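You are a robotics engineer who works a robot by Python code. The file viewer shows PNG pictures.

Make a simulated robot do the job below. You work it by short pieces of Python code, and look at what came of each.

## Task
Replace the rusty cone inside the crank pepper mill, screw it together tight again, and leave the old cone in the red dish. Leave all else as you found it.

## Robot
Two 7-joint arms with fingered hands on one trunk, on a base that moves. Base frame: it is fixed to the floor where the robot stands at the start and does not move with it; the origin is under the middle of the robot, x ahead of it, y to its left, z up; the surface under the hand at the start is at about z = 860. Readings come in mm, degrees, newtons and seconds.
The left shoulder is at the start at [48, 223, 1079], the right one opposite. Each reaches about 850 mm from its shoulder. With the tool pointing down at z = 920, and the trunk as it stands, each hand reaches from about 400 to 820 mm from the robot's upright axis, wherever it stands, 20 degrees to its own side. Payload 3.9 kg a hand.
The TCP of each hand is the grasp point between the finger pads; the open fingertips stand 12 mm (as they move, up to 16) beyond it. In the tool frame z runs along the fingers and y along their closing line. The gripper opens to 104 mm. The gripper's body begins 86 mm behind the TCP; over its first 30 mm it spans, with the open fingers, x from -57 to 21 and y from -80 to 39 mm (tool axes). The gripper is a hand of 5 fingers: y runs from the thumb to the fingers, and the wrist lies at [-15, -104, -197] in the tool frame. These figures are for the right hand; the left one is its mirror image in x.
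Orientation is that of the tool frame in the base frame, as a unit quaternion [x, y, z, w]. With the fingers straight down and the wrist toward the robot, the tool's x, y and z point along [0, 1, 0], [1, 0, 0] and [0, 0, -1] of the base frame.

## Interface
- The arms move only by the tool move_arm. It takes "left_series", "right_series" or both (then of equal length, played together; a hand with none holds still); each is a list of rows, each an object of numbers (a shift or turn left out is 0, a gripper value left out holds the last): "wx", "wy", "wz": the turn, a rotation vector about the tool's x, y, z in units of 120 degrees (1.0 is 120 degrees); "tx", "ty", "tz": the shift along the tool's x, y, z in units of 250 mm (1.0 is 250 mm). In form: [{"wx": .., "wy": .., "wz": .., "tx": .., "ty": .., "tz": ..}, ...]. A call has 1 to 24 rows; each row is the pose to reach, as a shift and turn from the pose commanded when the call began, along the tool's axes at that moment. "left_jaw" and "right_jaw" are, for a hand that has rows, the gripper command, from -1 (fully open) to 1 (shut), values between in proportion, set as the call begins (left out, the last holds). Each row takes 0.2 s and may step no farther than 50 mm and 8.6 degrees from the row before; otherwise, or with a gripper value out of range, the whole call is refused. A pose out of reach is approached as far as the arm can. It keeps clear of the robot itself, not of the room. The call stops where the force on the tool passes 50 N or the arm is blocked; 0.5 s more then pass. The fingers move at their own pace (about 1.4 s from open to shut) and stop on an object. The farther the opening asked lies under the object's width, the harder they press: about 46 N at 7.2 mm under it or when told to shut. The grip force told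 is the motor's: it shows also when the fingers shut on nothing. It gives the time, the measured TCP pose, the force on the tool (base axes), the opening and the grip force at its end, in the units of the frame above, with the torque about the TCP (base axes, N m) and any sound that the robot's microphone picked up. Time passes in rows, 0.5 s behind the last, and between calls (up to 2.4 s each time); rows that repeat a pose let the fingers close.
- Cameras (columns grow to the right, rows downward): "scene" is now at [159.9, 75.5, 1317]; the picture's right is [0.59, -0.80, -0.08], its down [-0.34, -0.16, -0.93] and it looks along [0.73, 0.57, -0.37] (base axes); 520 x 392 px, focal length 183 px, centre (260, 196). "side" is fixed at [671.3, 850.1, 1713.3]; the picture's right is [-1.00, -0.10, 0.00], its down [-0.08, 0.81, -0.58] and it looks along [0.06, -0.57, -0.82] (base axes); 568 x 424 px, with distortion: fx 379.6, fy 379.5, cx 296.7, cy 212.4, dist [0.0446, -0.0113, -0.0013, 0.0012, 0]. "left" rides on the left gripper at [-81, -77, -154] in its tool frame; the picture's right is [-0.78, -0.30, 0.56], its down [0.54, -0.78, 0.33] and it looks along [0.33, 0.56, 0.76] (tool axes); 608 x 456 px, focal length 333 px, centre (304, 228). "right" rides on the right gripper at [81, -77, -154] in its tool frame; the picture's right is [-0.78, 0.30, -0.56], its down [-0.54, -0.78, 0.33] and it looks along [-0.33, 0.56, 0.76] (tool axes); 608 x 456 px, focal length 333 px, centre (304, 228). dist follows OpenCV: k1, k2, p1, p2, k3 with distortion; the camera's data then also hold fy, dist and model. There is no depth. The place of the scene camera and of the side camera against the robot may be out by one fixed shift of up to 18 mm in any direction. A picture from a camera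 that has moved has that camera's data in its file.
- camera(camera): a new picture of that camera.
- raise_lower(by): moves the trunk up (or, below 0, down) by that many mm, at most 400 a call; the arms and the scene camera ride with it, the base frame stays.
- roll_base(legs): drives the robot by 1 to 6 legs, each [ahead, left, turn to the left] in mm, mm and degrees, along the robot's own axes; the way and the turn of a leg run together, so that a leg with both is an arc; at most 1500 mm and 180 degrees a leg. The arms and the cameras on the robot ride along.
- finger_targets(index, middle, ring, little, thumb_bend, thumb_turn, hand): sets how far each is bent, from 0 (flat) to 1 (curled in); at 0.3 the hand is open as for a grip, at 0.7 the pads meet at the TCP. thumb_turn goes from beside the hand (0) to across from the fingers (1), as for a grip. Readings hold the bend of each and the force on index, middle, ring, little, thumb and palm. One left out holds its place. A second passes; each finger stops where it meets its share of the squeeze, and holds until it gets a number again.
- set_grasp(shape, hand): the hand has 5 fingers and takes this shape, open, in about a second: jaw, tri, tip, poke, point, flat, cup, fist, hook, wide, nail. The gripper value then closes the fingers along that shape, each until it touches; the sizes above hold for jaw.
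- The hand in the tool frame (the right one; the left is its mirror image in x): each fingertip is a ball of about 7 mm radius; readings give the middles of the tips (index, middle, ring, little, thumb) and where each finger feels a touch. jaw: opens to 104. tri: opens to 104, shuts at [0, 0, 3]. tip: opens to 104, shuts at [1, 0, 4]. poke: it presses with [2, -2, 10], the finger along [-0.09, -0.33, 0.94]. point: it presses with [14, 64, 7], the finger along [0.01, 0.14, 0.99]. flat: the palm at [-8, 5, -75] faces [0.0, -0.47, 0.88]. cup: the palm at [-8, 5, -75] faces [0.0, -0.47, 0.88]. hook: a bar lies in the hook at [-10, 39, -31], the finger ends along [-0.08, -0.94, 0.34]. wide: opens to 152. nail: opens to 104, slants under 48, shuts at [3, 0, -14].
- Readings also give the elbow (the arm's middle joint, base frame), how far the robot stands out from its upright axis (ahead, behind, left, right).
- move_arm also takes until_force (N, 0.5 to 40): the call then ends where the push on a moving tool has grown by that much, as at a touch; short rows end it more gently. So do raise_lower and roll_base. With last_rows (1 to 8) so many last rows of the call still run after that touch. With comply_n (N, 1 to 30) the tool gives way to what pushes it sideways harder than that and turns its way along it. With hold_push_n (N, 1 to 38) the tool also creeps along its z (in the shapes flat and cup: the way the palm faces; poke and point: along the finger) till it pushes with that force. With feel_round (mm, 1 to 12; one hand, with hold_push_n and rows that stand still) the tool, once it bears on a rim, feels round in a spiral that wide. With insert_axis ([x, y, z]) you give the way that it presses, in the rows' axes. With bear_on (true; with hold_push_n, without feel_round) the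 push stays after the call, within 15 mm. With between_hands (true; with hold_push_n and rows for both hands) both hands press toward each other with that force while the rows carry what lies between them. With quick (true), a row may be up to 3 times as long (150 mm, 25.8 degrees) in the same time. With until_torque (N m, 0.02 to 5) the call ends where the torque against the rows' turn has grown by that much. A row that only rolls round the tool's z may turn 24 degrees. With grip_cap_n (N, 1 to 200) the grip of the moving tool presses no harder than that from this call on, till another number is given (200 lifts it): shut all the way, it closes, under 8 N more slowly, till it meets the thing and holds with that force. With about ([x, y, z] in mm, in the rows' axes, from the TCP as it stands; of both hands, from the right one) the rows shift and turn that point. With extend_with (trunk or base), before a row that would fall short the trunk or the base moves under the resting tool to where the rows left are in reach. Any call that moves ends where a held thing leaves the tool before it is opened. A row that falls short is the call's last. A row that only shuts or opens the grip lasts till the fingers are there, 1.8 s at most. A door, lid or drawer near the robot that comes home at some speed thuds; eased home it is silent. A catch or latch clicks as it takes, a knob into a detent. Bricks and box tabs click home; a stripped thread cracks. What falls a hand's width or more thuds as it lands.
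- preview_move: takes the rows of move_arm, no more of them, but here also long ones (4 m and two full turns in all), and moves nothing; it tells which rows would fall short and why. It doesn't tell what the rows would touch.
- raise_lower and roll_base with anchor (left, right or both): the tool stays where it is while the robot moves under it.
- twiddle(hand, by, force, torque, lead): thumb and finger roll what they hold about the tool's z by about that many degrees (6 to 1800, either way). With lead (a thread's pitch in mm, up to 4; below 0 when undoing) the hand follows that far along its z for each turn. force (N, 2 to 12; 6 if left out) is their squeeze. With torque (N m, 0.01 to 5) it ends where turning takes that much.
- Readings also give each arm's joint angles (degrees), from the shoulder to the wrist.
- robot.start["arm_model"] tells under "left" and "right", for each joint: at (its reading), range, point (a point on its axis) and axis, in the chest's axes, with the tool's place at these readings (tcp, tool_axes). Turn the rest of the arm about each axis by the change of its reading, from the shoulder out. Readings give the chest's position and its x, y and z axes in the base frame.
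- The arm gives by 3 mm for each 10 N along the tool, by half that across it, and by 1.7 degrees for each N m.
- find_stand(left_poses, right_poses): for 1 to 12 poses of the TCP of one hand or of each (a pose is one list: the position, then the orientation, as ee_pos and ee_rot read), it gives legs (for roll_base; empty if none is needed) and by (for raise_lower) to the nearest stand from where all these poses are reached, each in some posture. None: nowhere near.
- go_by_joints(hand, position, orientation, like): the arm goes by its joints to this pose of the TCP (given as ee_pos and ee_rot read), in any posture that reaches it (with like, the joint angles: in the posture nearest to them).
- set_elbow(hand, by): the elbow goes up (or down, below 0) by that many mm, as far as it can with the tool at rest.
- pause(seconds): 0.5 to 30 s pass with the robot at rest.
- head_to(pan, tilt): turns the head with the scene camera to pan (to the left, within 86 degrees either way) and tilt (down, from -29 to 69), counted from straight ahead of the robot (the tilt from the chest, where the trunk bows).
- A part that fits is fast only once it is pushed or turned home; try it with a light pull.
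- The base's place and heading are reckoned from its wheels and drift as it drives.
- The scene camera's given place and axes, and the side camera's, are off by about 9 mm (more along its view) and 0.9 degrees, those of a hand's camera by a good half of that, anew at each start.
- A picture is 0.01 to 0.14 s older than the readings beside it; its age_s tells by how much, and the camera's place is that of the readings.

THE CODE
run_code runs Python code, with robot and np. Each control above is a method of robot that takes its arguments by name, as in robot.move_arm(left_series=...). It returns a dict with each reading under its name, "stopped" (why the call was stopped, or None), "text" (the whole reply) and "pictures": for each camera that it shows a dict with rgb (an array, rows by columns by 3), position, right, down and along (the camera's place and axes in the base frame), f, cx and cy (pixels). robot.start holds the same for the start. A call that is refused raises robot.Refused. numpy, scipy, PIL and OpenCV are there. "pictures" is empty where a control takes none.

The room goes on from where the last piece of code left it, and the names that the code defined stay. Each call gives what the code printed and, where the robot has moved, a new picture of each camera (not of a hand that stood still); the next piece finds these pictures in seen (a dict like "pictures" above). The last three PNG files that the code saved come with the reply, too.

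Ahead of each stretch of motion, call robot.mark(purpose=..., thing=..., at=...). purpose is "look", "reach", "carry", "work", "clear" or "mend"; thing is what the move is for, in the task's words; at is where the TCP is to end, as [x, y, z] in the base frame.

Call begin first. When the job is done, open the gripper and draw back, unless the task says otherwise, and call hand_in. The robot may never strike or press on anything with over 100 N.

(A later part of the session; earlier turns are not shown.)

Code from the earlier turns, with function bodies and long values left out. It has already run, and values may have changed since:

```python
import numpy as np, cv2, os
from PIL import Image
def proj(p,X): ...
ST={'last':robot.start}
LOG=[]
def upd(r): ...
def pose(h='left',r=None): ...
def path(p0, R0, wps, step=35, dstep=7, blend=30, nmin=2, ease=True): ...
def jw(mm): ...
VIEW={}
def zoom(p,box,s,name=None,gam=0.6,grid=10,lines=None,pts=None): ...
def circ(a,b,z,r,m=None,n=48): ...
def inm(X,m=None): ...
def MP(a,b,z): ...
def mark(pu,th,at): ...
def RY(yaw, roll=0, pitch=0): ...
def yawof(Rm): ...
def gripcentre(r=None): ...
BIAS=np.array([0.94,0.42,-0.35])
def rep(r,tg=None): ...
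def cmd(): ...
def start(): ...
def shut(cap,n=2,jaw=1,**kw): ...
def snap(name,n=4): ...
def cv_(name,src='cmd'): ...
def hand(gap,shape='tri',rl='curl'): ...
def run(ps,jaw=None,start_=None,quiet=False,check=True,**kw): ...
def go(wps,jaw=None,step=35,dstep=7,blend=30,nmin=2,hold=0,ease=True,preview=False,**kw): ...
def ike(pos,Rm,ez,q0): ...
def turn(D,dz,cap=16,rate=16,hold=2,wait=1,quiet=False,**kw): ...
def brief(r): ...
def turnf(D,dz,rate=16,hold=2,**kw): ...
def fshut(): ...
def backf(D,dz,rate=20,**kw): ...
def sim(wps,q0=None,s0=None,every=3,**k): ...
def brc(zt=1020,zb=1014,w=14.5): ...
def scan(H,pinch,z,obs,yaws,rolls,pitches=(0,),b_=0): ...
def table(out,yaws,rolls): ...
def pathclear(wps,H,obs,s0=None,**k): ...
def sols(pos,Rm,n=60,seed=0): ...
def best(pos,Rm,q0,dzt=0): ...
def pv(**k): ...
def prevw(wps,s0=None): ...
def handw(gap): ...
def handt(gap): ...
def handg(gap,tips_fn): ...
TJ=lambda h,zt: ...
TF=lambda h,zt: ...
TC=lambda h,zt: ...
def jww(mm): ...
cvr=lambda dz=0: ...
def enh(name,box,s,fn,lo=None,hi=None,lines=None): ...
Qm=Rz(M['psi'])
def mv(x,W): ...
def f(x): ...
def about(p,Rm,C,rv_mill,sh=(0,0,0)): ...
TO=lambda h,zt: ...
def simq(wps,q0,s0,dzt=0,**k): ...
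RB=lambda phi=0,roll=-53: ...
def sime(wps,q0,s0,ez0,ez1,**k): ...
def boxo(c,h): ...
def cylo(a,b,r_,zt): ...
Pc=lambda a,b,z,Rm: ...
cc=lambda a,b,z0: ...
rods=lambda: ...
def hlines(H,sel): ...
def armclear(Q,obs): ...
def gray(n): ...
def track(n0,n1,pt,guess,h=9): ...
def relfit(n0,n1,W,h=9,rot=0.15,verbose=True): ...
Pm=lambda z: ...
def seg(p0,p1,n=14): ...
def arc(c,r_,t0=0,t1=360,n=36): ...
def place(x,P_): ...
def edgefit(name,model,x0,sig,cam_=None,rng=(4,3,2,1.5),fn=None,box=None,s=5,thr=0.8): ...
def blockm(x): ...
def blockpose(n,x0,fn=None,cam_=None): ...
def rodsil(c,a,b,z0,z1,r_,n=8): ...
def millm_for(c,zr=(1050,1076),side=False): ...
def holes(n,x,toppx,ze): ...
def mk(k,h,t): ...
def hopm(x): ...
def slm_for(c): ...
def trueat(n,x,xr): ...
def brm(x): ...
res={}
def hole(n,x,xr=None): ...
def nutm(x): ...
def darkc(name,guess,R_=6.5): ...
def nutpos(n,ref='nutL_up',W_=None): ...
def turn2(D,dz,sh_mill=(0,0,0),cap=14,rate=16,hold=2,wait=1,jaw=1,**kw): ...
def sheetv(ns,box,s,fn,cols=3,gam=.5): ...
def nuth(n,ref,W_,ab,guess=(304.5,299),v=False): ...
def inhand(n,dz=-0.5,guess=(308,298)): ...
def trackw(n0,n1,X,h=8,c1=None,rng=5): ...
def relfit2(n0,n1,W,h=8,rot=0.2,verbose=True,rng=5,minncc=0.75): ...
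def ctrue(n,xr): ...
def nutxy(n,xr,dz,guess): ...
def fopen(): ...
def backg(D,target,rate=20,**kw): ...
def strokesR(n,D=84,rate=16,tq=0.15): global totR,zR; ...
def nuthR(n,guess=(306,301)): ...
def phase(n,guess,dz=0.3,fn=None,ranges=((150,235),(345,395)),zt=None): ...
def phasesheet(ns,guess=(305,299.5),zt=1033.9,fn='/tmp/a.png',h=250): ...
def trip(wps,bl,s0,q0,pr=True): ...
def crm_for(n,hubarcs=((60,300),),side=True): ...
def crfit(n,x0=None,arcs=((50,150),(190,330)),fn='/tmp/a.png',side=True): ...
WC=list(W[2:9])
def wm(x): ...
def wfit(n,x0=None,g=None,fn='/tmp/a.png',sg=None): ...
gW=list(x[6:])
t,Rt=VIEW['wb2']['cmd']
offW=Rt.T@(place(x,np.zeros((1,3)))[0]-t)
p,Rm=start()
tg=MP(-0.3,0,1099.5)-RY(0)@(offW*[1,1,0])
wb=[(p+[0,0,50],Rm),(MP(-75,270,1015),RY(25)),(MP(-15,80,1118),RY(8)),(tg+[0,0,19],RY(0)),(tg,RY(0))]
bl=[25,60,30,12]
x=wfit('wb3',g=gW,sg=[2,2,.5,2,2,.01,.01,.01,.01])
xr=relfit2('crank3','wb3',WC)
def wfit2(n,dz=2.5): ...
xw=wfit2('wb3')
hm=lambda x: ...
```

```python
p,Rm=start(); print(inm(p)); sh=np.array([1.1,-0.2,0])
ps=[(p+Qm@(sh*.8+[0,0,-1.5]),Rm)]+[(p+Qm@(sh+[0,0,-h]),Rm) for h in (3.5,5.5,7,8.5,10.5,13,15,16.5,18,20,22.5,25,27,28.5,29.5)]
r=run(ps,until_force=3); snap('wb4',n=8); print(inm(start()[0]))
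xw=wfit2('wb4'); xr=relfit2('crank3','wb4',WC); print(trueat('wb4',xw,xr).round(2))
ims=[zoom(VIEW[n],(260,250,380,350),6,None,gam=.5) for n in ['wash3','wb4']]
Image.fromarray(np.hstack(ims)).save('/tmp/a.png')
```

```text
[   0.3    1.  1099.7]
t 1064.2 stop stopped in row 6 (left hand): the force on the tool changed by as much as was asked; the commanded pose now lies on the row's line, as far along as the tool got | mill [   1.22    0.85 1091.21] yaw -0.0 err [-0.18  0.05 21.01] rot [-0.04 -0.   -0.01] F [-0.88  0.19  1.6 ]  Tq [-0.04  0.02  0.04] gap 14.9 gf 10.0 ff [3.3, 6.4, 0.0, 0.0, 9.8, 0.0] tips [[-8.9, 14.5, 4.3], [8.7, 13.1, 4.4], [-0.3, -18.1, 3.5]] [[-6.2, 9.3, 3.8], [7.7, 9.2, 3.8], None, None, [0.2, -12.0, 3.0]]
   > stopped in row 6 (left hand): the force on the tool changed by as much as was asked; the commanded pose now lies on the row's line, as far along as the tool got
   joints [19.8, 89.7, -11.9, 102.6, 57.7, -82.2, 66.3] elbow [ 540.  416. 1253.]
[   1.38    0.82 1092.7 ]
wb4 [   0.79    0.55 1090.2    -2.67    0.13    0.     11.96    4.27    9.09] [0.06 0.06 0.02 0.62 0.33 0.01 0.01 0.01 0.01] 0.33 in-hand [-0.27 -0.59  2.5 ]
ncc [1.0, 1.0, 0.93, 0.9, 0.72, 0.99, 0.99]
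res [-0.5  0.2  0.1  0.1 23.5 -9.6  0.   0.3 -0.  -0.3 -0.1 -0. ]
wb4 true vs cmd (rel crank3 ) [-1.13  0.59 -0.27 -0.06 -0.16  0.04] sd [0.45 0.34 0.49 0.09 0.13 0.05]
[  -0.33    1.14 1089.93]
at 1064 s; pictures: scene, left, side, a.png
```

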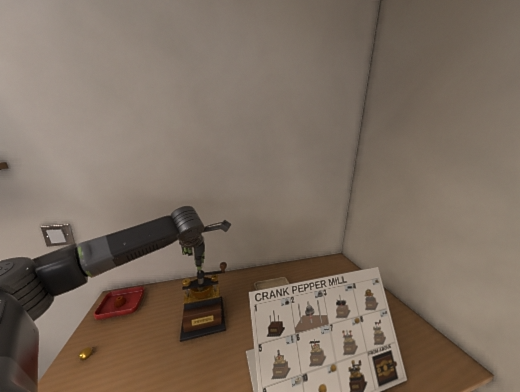

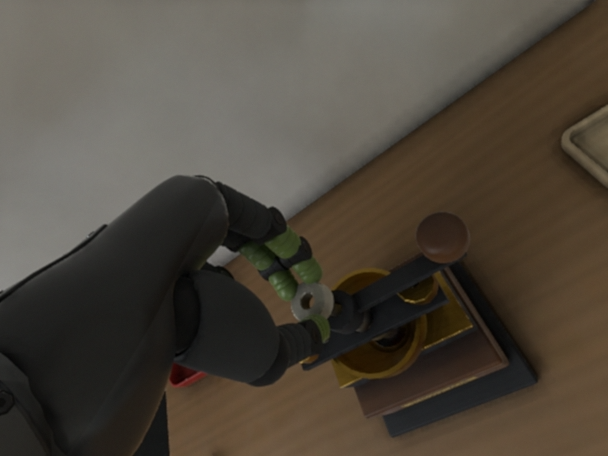

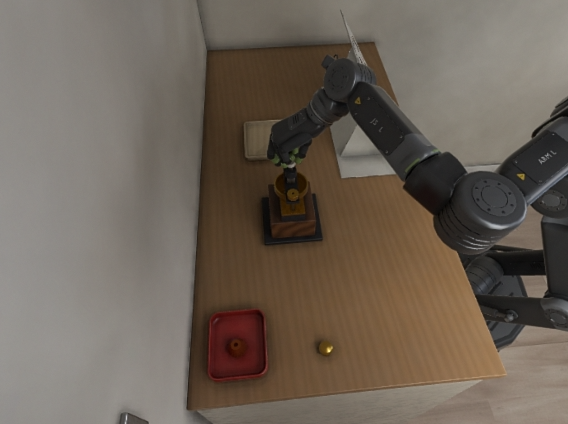

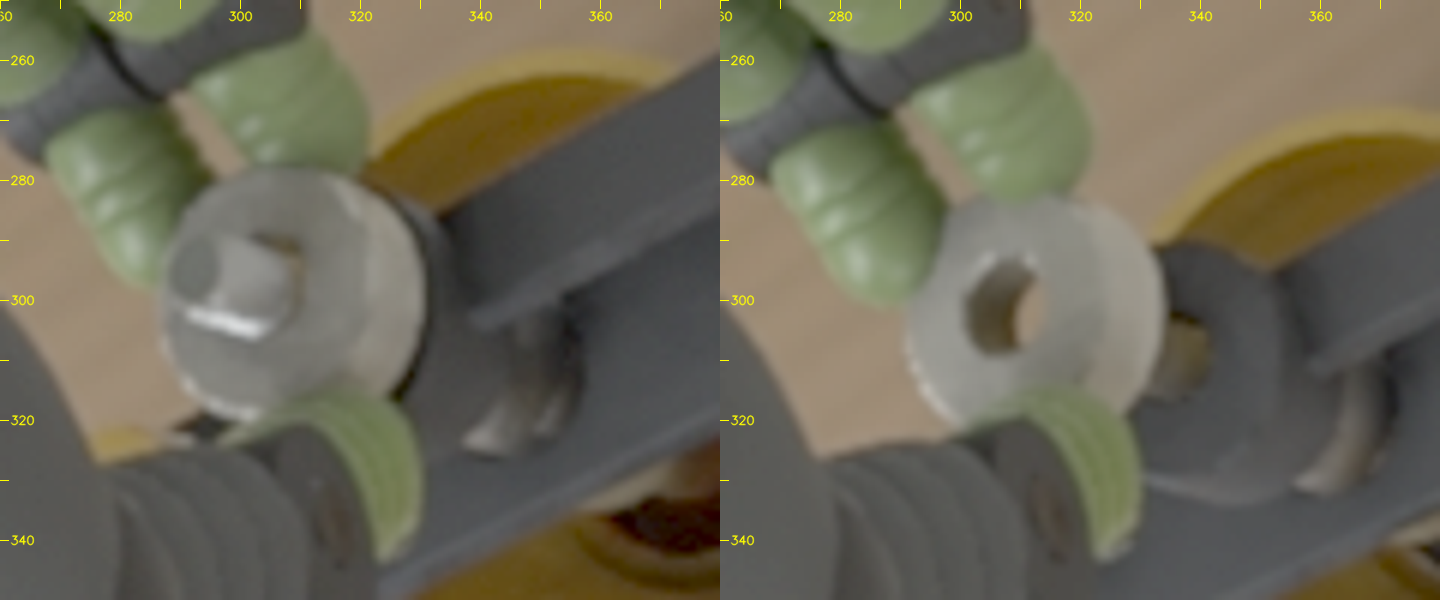

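```python
for z0 in (1059.3,1060.3,1061.3):
    xh,sd,rms=edgefit('wb4',hm,[0.7,-0.5,z0,0,0,0],[2,2,.02,.1,.1,.01],rng=(3,2,1.5),fn='/tmp/a.png',box=(285,270,385,345),s=8); print(xh.round(2),round(rms,2),'need',(xh[:2]-xw[:2]).round(2))
c=cv_('wb4')
zoom(VIEW['wb4'],(285,275,350,330),14,'/tmp/b.png',gam=.6,lines=[proj(c,circ(xw[0],xw[1],xw[2],4.27)),(proj(c,circ(xw[0],xw[1],xw[2]-9.1,4.27)),(255,0,0))]);
```

```text
[   0.15   -0.88 1059.3     0.05   -0.02    0.  ] 0.37 need [-0.64 -1.42]
[  -0.25   -1.25 1060.3     0.05   -0.04    0.  ] 0.39 need [-1.04 -1.8 ]
[  -0.64   -1.63 1061.3     0.05   -0.04    0.  ] 0.38 need [-1.44 -2.17]
at 1064 s; pictures: a.png, b.png
```

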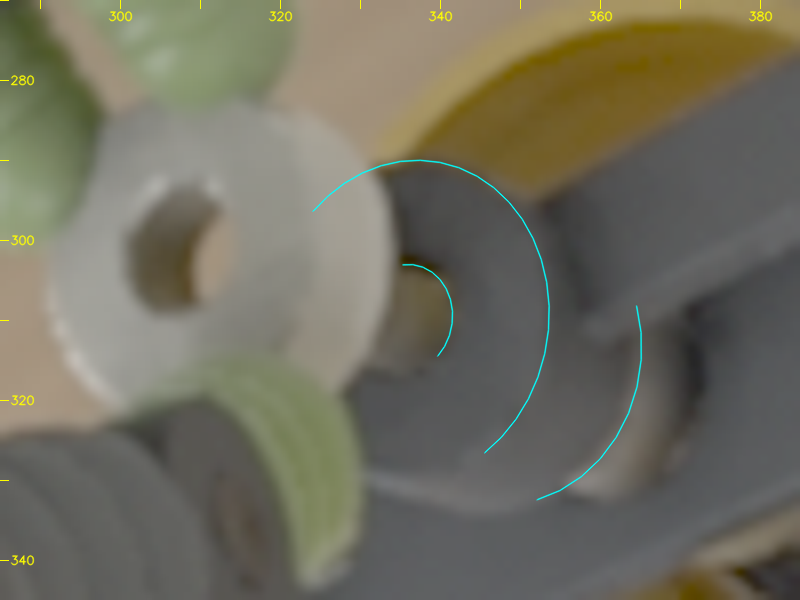

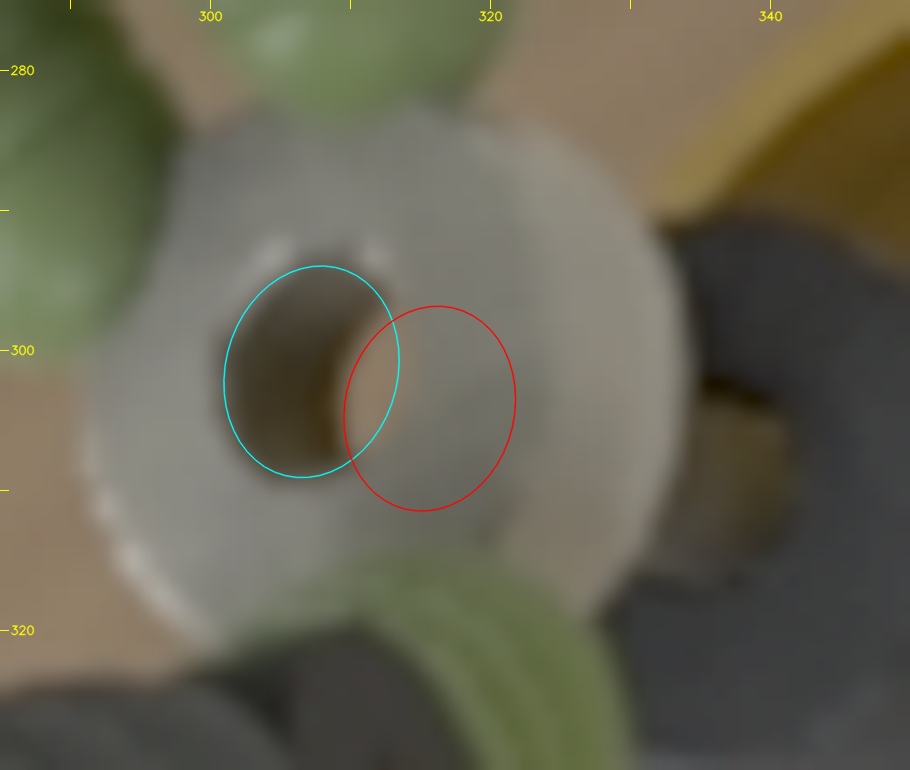

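```python
p,Rm=start(); sh=np.array([-1.0,-1.8,0])
ps=[(p+Qm@(sh*.6+[0,0,0.5]),Rm),(p+Qm@(sh+[0,0,0]),Rm)]+[(p+Qm@(sh+[0,0,-h]),Rm) for h in (1.2,2.5,4,6,8,9.5,11,12.5,14.5,17,19,20.5,22,23)]
r=run(ps,until_force=4); snap('wb5',n=8); print(inm(start()[0]))
xw=wfit2('wb5'); xr=relfit2('crank3','wb5',WC); print(trueat('wb5',xw,xr).round(2))
ims=[zoom(VIEW[n],(260,250,380,350),6,None,gam=.5) for n in ['wash3','wb5']]
Image.fromarray(np.hstack(ims)).save('/tmp/a.png')
```

```text
t 1067.2 stop stopped in row 12 (left hand): the force on the tool changed by as much as was asked; the commanded pose now lies on the row's line, as far along as the tool got | mill [  -0.49   -0.73 1082.76] yaw -0.0 err [-0.88  0.26 13.06] rot [ 0.03 -0.06 -0.  ] F [ 1.17 -0.25  1.5 ]  Tq [ 0.02 -0.01  0.03] gap 14.9 gf 9.7 ff [3.4, 7.4, 0.0, 0.0, 9.4, 0.0] tips [[-8.9, 14.5, 4.3], [10.7, 13.3, 4.3], [-0.3, -18.1, 3.5]] [[-6.5, 9.5, 3.5], [6.8, 9.5, 4.0], None, None, [-0.3, -12.1, 3.6]]
   > stopped in row 12 (left hand): the force on the tool changed by as much as was asked; the commanded pose now lies on the row's line, as far along as the tool got
   joints [18.7, 89.8, -12.5, 103.2, 57.0, -81.0, 67.7] elbow [ 537.  420. 1250.]
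[   0.47   -1.03 1081.7 ]
wb5 [  -0.     -1.42 1079.2    -0.24   -0.01   -0.     11.96    4.44    9.09] [0.06 0.05 0.02 0.36 0.29 0.01 0.01 0.06 0.01] 0.33 in-hand [-0.39 -0.47  2.5 ]
ncc [1.0, 1.0, 0.61, 0.92, 0.77, 0.98, 1.0]
res [-0.2 -0.1  0.3  0.1  0.   0.9 -4.  -6.   0.2 -0.1  0.1  0.1]
wb5 true vs cmd (rel crank3 ) [-1.03  0.95  1.56 -0.09  0.    0.12] sd [0.37 0.38 0.59 0.11 0.11 0.05]
[  -1.04   -0.48 1080.77]
at 1067 s; pictures: scene, left, side, a.png
```

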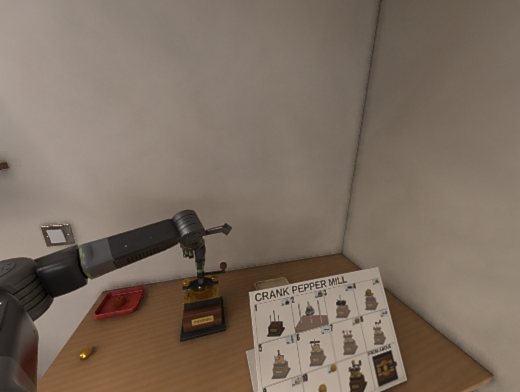

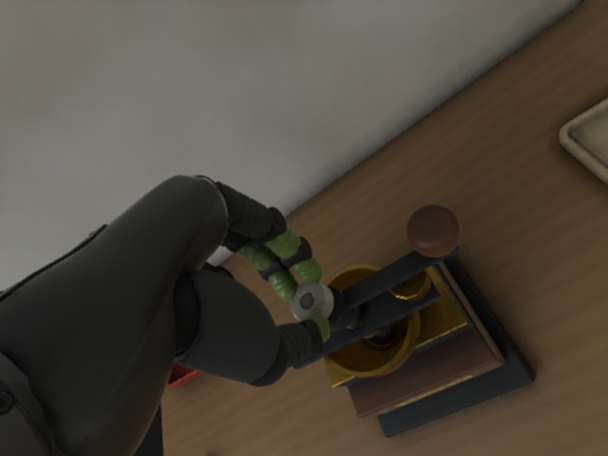

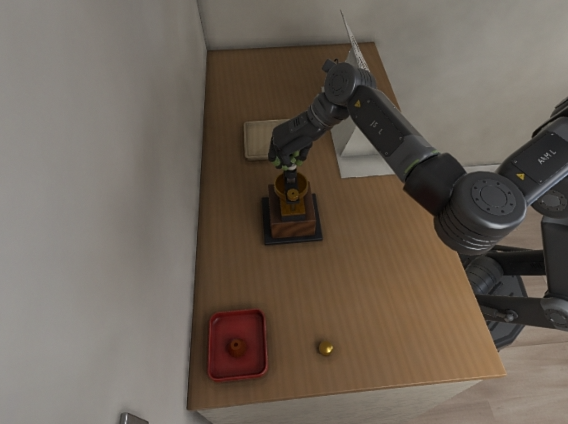

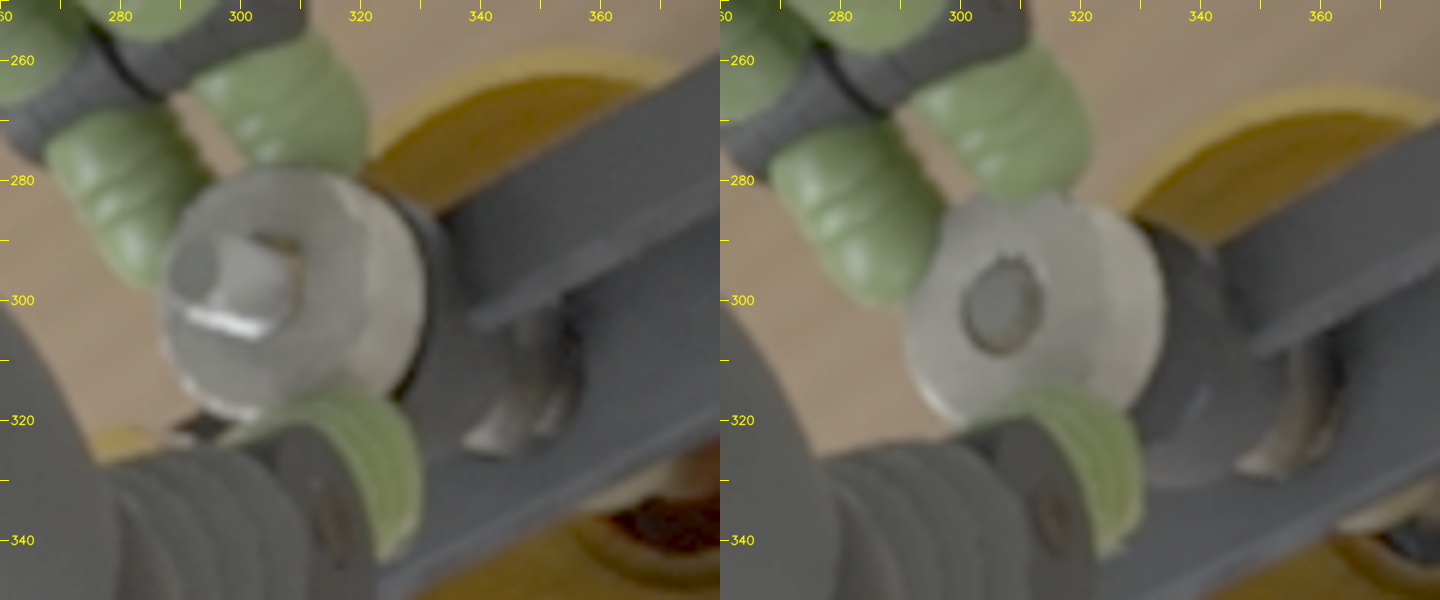

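```python
r=upd(robot.move_arm(left_series=[dict(ty=0.4/250)]*3,hold_push_n=4,feel_round=1.5,left_jaw=1,grip_cap_n=16)); rep(r)
snap('wb6',n=8); print(inm(start()[0]))
ims=[zoom(VIEW[n],(260,250,380,350),6,None,gam=.5) for n in ['wash3','wb6']]
Image.fromarray(np.hstack(ims)).save('/tmp/a.png')
```

```text
t 1076.6 stop stopped in row 3 (left hand): it sank and bears again, or is held from two sides; the commanded pose is now the measured one | mill [   0.59   -0.52 1072.11] yaw -0.0 F [-0.73  0.87  2.  ] Fm [0.06 1.79 2.43] Tq [ 0.03 -0.03 -0.02] gap 12.9 gf 15.9 ff [6.1, 9.8, 0.0, 0.0, 15.2, 0.0] tips [[-9.5, 12.1, 4.0], [9.2, 12.3, 3.7], [-0.3, -18.1, 3.5]] [[-7.3, 9.6, 3.9], [6.1, 8.7, 4.5], None, None, [0.2, -12.1, 3.1]]
   > the left tool went since the first touch: [0.6, 1.1, -10.6]
   > stopped in row 3 (left hand): it sank and bears again, or is held from two sides; the commanded pose is now the measured one
[   1.02    0.08 1070.7 ]
at 1077 s; pictures: scene, left, side, a.png
```

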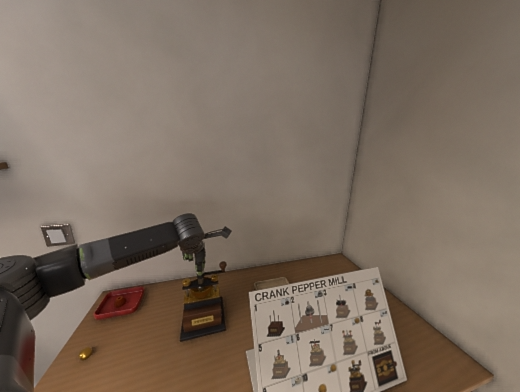

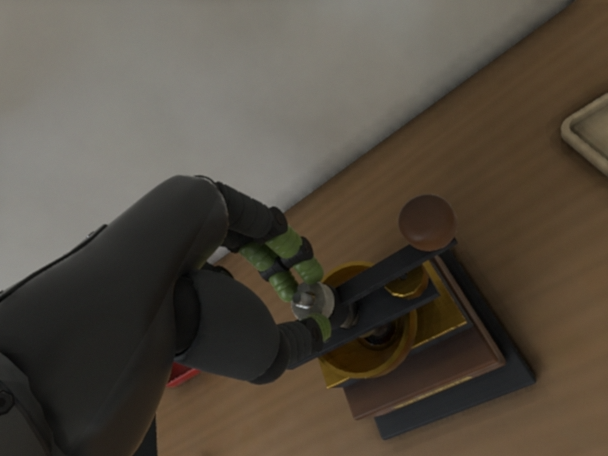

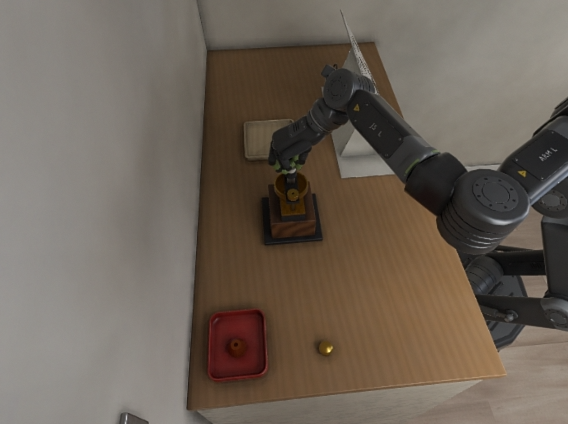

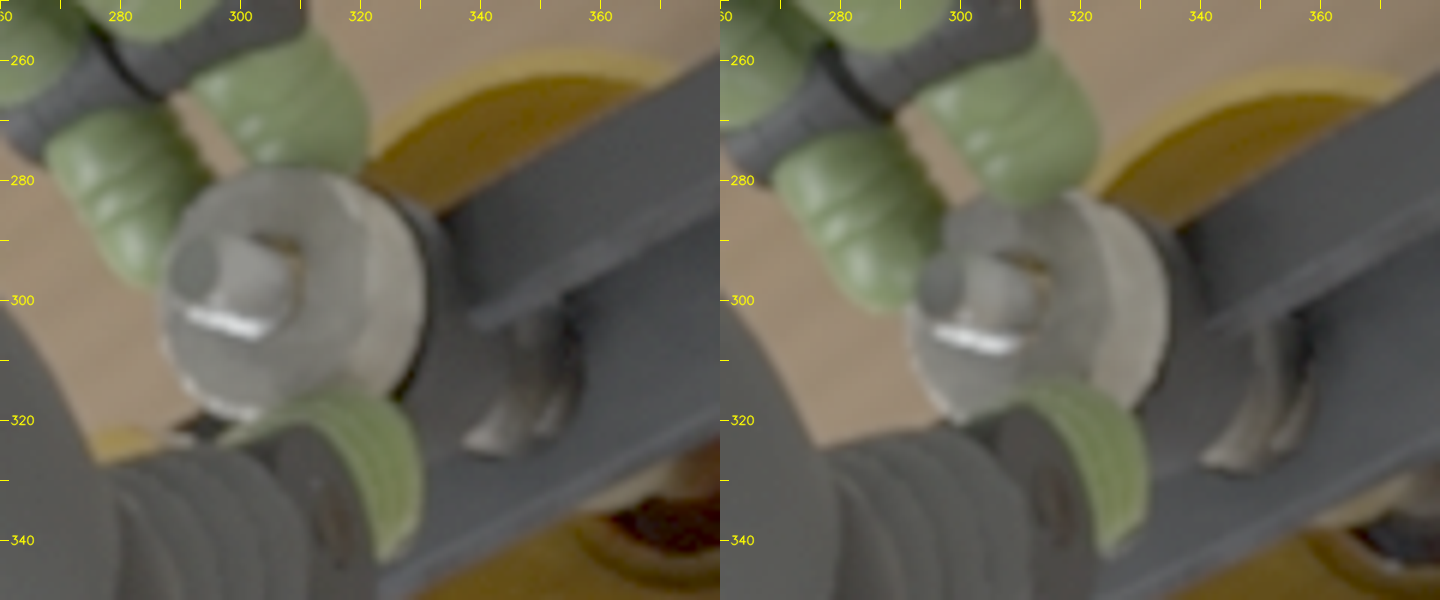

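```python
ims=[zoom(VIEW[n],b,5,None,gam=.55).copy() for n,b in [('cap5',(255,245,375,355)),('cap_free',(255,245,375,355)),('cap_up',(255,245,375,355)),('cap_down',(255,245,375,355)),('cap_parked',(275,255,395,365)),('wb2',(255,140,375,250))]]
Image.fromarray(np.vstack([np.hstack(ims[:3]),np.hstack(ims[3:])])).save('/tmp/a.png')
for r_ in LOG:
    if 'left_joint angles' not in r_: continue
    pp,RR=pose('left',r_); m=inm(pp+BIAS); t_=r_['time']
    if 100<t_<166:
        print(t_,m.round(1),round(yawof(RR),1),'gf',r_['left_grasp_force'],r_['left_finger_gap'],r_['left_ft_force'],r_['left_joint angles'],round(r_['left_elbow'][2]),[r_['left_fingertips'][i] for i in (0,1,4)] if r_['left_grasp_force']>3 else '')
```

```text
101.3 [   0.1   -0.8 1081.6] 30.0 gf 16.1 21.4 [-1.5, 0.3, -2.5] [100.0, 80.9, -91.8, 97.9, 55.4, -102.1, 94.2] 1243 [[-9.2, 17.0, 3.8], [8.7, 16.6, 2.6], [-0.2, -18.8, 3.0]]
104.9 [  -0.4   -1.8 1079.9] -115.1 gf 0.1 37.4 [0.0, -0.5, 0.2] [99.0, 78.4, -91.4, 55.8, 124.4, -92.1, -81.4] 1243 
109.1 [  -0.4   -0.5 1080.2] 64.9 gf 15.5 21.4 [1.2, 1.7, -0.3] [106.5, 70.0, -103.4, 83.1, 65.1, -115.3, 123.4] 1267 [[-9.0, 17.1, 3.5], [9.0, 16.5, 3.8], [-1.5, -20.2, 3.7]]
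109.8 [  -0.4   -0.6 1080.6] 64.9 gf 16.2 20.9 [1.8, 2.3, -1.9] [106.6, 70.0, -103.3, 83.2, 65.1, -115.4, 123.4] 1267 [[-9.0, 17.1, 3.5], [8.2, 17.0, 3.7], [-1.5, -20.2, 3.7]]
113.6 [  -0.8   -0.2 1080.4] -115.1 gf 0.0 38.8 [0.2, -0.1, -0.2] [107.6, 78.4, -103.3, 55.9, 128.0, -90.4, -82.8] 1252 
117.4 [   0.6   -0.4 1082.4] 45.3 gf 15.9 20.4 [-0.3, 0.9, -2.3] [108.8, 75.7, -103.9, 92.4, 59.4, -107.6, 108.1] 1262 [[-8.5, 16.8, 4.2], [9.2, 17.1, 3.9], [-0.1, -20.2, 2.7]]
121.0 [   0.8   -0.9 1080.2] -114.8 gf 0.2 37.7 [-0.4, -0.6, 0.2] [111.6, 78.1, -108.5, 55.7, 129.5, -90.1, -83.0] 1256 
124.4 [   0.3   -0.2 1081.2] 44.8 gf 16.5 20.1 [-0.9, 1.3, -6.3] [112.5, 75.7, -107.7, 92.7, 60.4, -107.1, 108.1] 1262 [[-8.6, 15.4, 4.0], [10.5, 17.1, 3.7], [1.3, -19.6, 2.8]]
128.4 [  -1.1   -1.4 1080.9] -114.9 gf 0.0 38.7 [0.0, 0.4, 1.1] [110.9, 78.2, -107.5, 56.1, 129.2, -89.8, -82.8] 1256 
132.2 [  -0.2   -0.2 1083.1] 45.0 gf 15.9 18.4 [1.6, 3.5, -5.7] [113.1, 75.5, -108.1, 92.8, 60.5, -107.6, 108.4] 1263 [[-10.3, 16.7, 4.4], [8.3, 16.9, 3.7], [0.5, -17.8, 3.4]]
137.4 [  -0.2   -0.9 1082.8] -115.1 gf 0.1 36.8 [0.1, -0.9, -0.5] [113.6, 77.9, -110.2, 55.6, 129.7, -90.4, -83.1] 1257 
140.9 [  -0.    -0.6 1084. ] 45.2 gf 16.6 19.3 [2.3, 3.1, -3.0] [111.7, 75.7, -106.2, 92.4, 60.3, -107.9, 107.7] 1260 [[-9.0, 15.9, 4.2], [8.0, 16.4, 4.1], [0.6, -20.3, 2.9]]
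144.5 [  -0.7   -1.8 1082.4] -114.9 gf 0.0 39.1 [0.1, 0.8, -0.3] [114.4, 77.7, -111.4, 55.0, 130.4, -90.6, -83.4] 1256 
148.4 [  -0.3   -0.4 1083.4] 45.3 gf 15.9 20.8 [0.4, 1.0, -2.1] [113.0, 75.6, -107.7, 92.3, 60.7, -107.8, 107.9] 1262 [[-9.0, 16.9, 4.1], [10.2, 16.4, 3.7], [-0.4, -20.0, 2.7]]
152.0 [  -0.4   -1.9 1083.2] -114.9 gf 0.0 39.3 [-0.5, 0.7, -0.3] [112.4, 77.7, -108.8, 55.2, 129.4, -90.7, -82.8] 1254 
155.6 [   0.4    0.1 1086.2] 45.4 gf 15.2 23.0 [3.0, 1.6, -1.4] [111.8, 75.7, -106.0, 92.4, 60.3, -108.2, 107.9] 1261 [[-8.7, 15.0, 4.3], [9.4, 16.5, 3.9], [0.2, -19.8, 1.9]]
157.8 [   0.9   -0.8 1108.6] 45.0 gf 16.1 22.6 [0.8, 0.7, -1.5] [116.1, 74.8, -107.6, 91.2, 61.2, -110.0, 105.7] 1272 [[-9.1, 15.5, 4.1], [9.9, 17.3, 3.2], [0.8, -20.0, 2.3]]
161.6 [-38.9 345.2 887.2] 35.1 gf 15.8 21.1 [-0.5, 0.0, -0.8] [124.1, 134.1, -119.7, 95.3, 34.6, -68.7, 63.0] 1106 [[-8.6, 14.1, 4.7], [8.6, 16.1, 4.8], [0.2, -20.7, 3.5]]
163.7 [-38.9 345.3 872.6] 35.1 gf 16.2 21.1 [-0.7, 0.4, -0.4] [124.9, 134.3, -122.2, 94.3, 33.5, -66.8, 64.1] 1098 [[-8.6, 14.1, 4.7], [8.6, 16.1, 4.8], [0.2, -20.7, 3.5]]
at 1077 s; pictures: a.png
```

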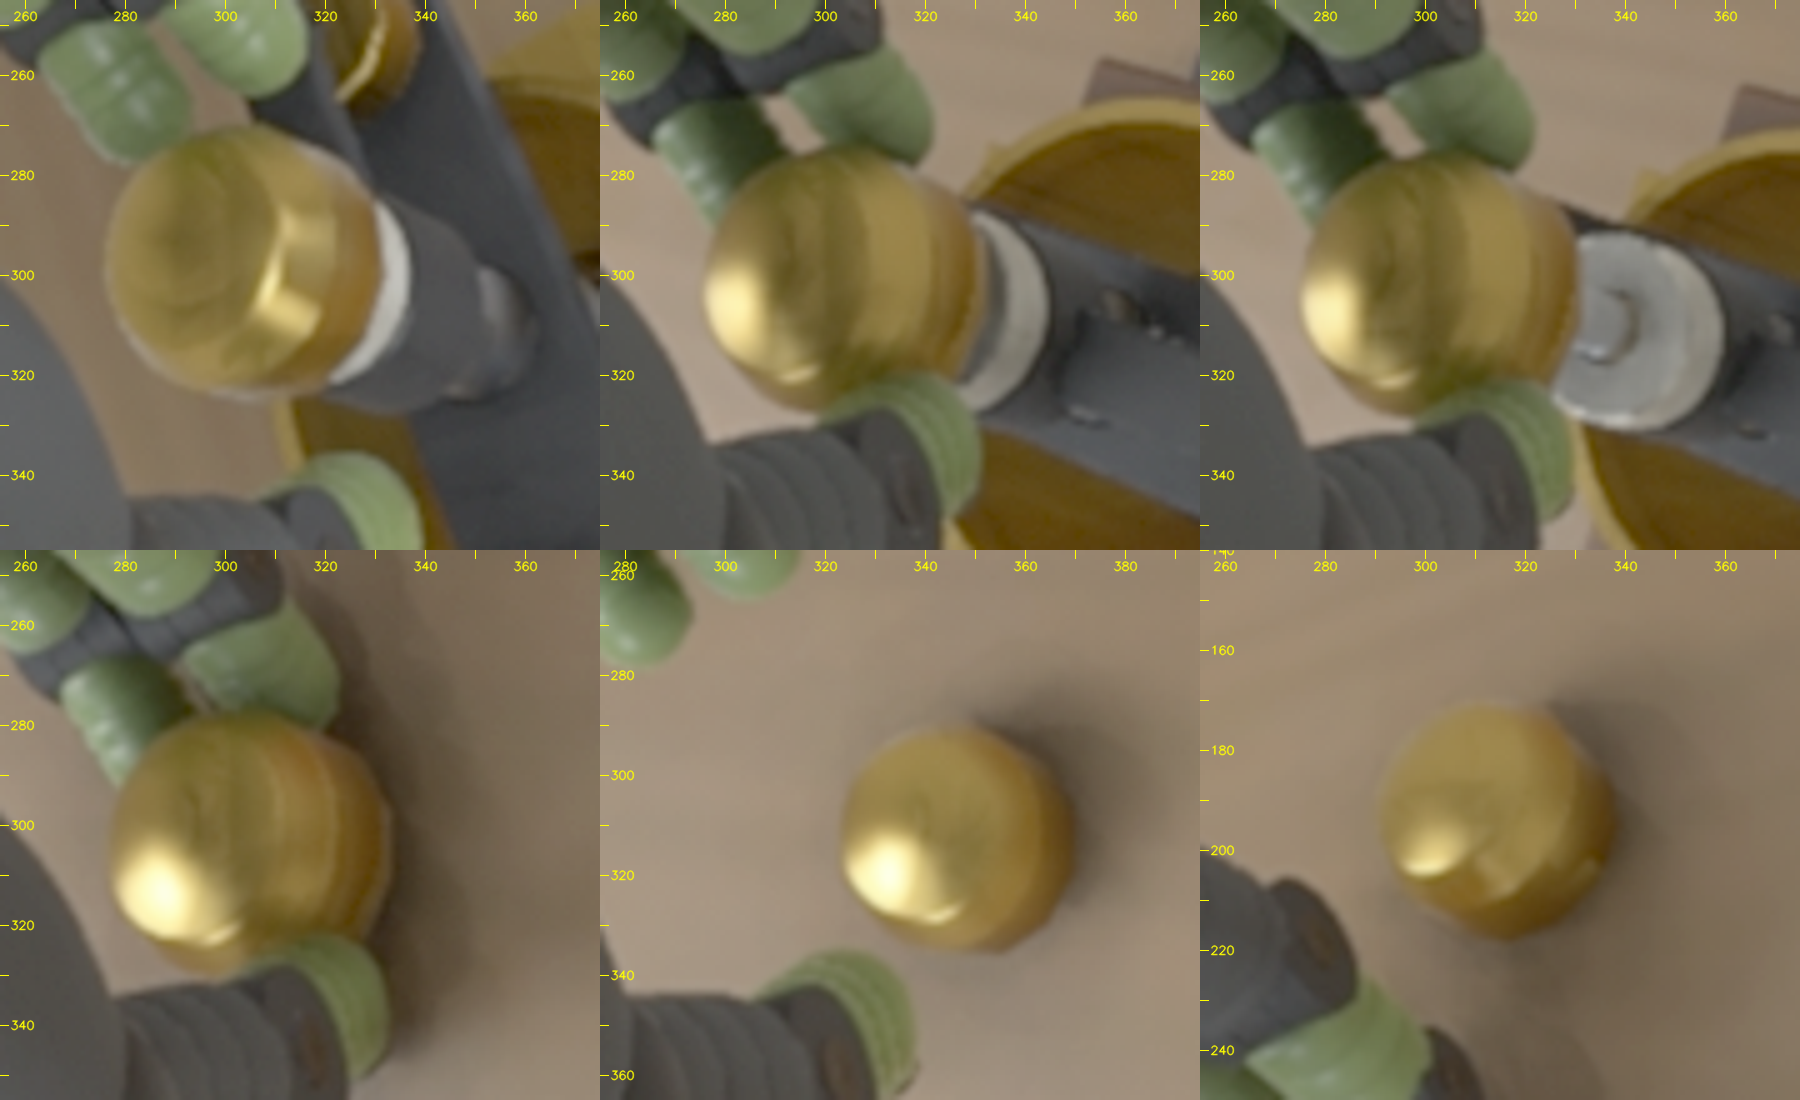

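```python
p,Rm=start(); pk=MP(-39.5,345,872.3)
w1=[(MP(0.5,0,1095),RY(1)),(MP(-1,8,1110),RY(4)),(MP(-10,115,1100),RY(16)),(MP(-32,295,1000),RY(35)),(pk+[0,0,75],RY(35)),(pk+[0,0,30],RY(35))]
bl=[8,14,50,60,25]; p0=p+Qm@[-0.5,0,1]
_=pathclear(w1,hand(42),['rod','bowl','box','capP','table','sheet','dish'],blend=bl)
Q_=trip(w1,bl,start(),ST['last']['left_joint angles'],pr=False); print(Q_[-1,:11].round(0))
allp=[(p,Rm),(p0,Rm)]+path(p0,Rm,w1,blend=bl,step=35); k=5; print(len(allp),inm(allp[k-1][0]))
mark('clear','washer',allp[k-1][0])
r=run(allp[:k],jaw=jw(38)); snap('wb7')
mark('reach','cap nut',pk)
r=run(allp[k:]+[allp[-1]],jaw=jw(42),grip_cap_n=16); snap('cb1',n=8)
zoom(VIEW['wb7'],(280,200,560,456),3.5,'/tmp/b.png',gam=.5)
c=cv_('cb1')
zoom(VIEW['cb1'],(270,250,390,360),7,'/tmp/a.png',gam=.5,lines=[proj(c,circ(-39.5,345,z,r_)) for z,r_ in ((860.8,14.4),(869,14.4),(879,10.5))]);
```

```text
min clear ((13.2, 'capP', 'index'), array([-40., 345., 902.]))
j2 max 123.0 j6 range -84.0 -33.0 err 0.0 16
[  41.  114.  -98.   94.   47.  -33.  112.    0.  463.  482. 1335.]
18 [  -4.09   44.74 1106.57]
t 1079.3 stop None | mill [  -6.85   46.15 1107.7 ] yaw 8.1 err [-2.76  1.41  1.14] rot [-0.08  0.1  -0.04] F [0.21 0.98 0.1 ]  Tq [ 0.01 -0.    0.  ] gap 38.8 gf 0.0 ff [0.1, 0.0, 0.1, 0.0, 0.1, 0.1] tips [[-7.8, 26.7, 4.0], [8.5, 26.6, 3.2], [-0.2, -26.7, 2.8]] 
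   joints [23.2, 105.3, -25.3, 105.6, 67.1, -74.0, 77.1] elbow [ 510.  439. 1330.]
t 1082.9 stop None | mill [-40.69 345.96 900.24] yaw 35.0 err [-1.19  0.96 -2.06] rot [-0.15  0.02  0.02] F [0.24 0.15 0.3 ]  Tq [-0.01  0.01  0.02] gap 41.5 gf 0.0 ff [0.1, 0.1, 0.1, 0.0, 0.0, 0.0] tips [[-8.6, 28.0, 4.2], [7.8, 27.6, 4.4], [0.5, -29.1, 3.1]] 
   joints [40.4, 114.2, -97.4, 95.0, 46.8, -32.6, 113.0] elbow [ 463.  481. 1337.]
at 1083 s; pictures: scene, left, side, b.png, a.png
```

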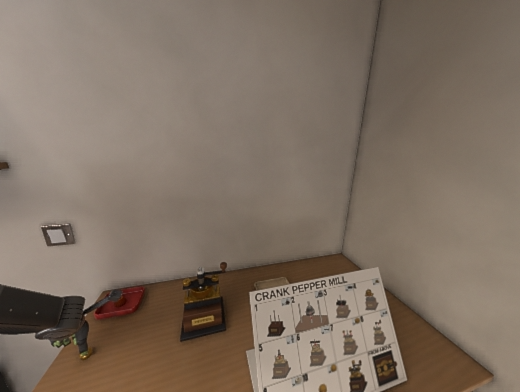

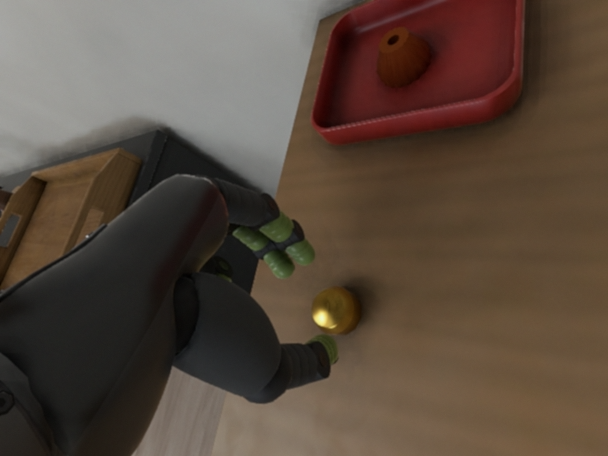

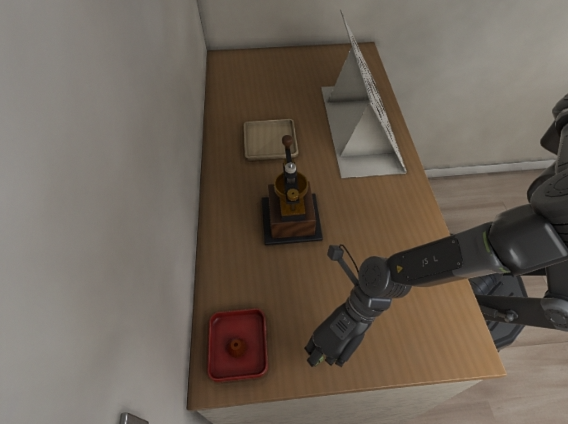

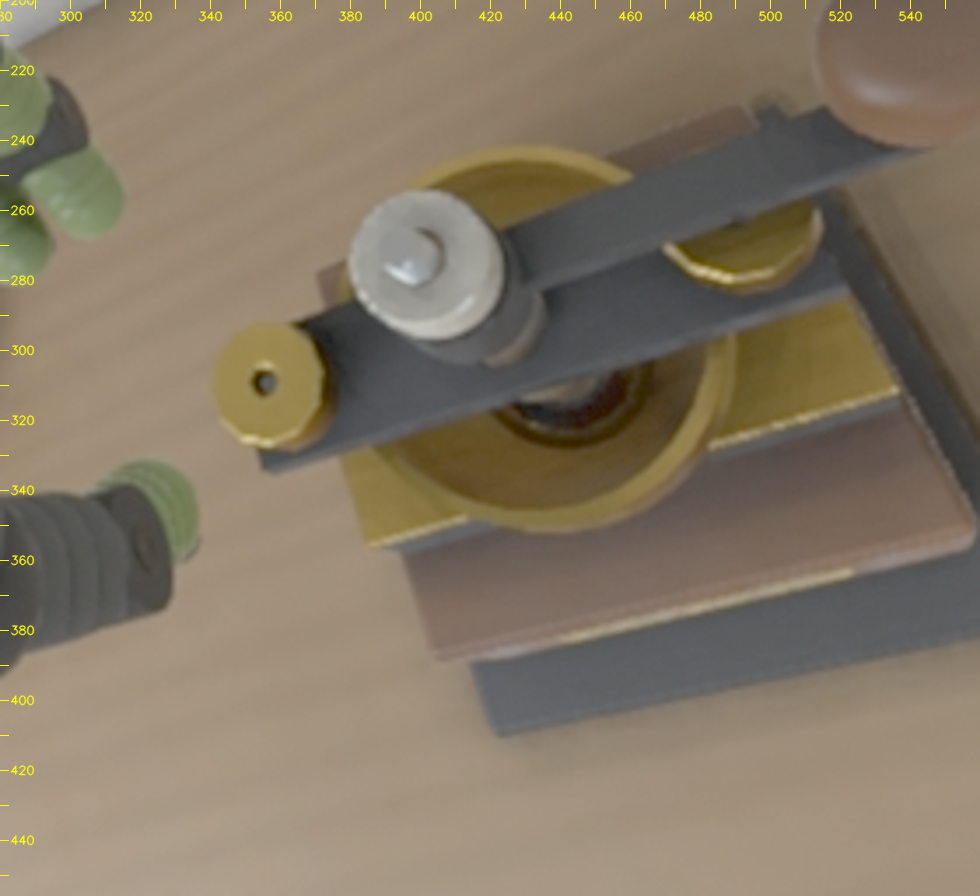

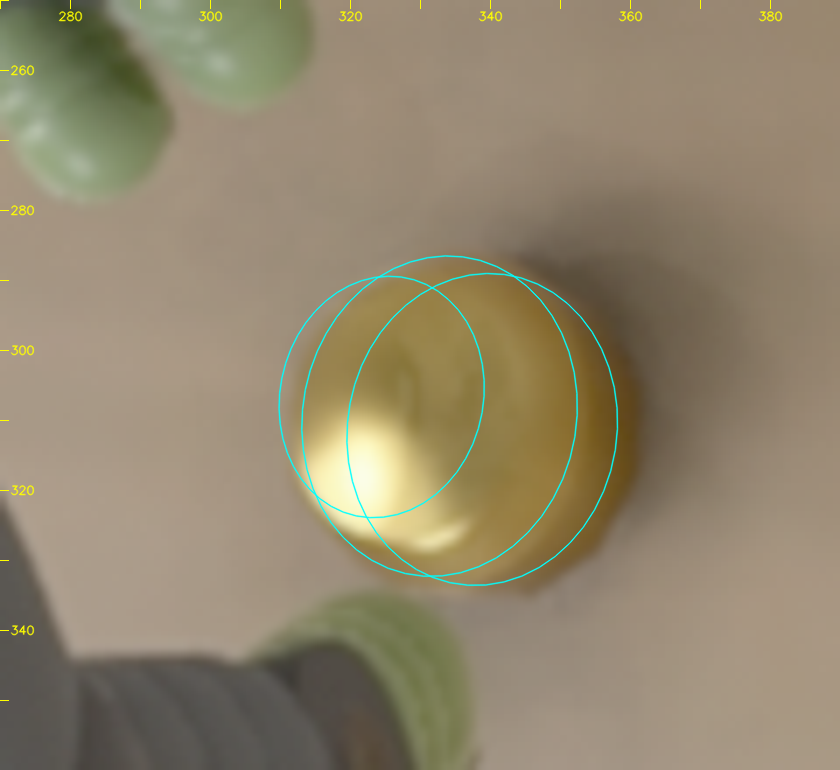

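```python
r=go([(MP(-39.3,343.7,872.3),RY(35))],step=9,hold=1,until_force=3)
r=shut(16,n=4); snap('cb2',n=8); print(gripcentre())
ims=[zoom(VIEW[n],(260,250,360,350),6,None,gam=.5) for n in ['cap_free','cap_down','cb2']]
Image.fromarray(np.hstack(ims)).save('/tmp/a.png')
```

```text
t 1084.8 stop None | mill [-40.66 344.26 872.57] yaw 35.0 err [-1.36  0.56  0.27] rot [-0.13  0.02 -0.01] F [ 0.29 -0.57  0.1 ]  Tq [ 0.03 -0.01  0.02] gap 41.5 gf 0.1 ff [0.1, 0.0, 0.1, 0.0, 0.1, 0.0] tips [[-8.6, 28.0, 4.2], [7.8, 27.6, 4.4], [0.5, -29.1, 3.1]] 
   joints [42.0, 110.2, -101.3, 92.6, 42.1, -32.1, 118.4] elbow [ 477.  478. 1320.]
t 1086.8 stop None | mill [-40.67 344.1  872.26] yaw 35.0 F [-0.02 -1.02  0.1 ] Fm [-0.28 -0.06  0.04] Tq [-0.02  0.01 -0.01] gap 24.3 gf 11.7 ff [4.4, 4.7, 0.1, 0.0, 9.2, 0.0] tips [[-9.2, 15.5, 2.9], [9.1, 17.1, 2.7], [-0.1, -21.1, 2.9]] [[-5.5, 12.3, 2.3], [5.7, 13.0, 3.1], None, None, [0.3, -15.1, 2.1]]
(array([ 1.49, -1.27]), np.float64(19.889133260712796))
at 1087 s; pictures: scene, left, side, a.png
```

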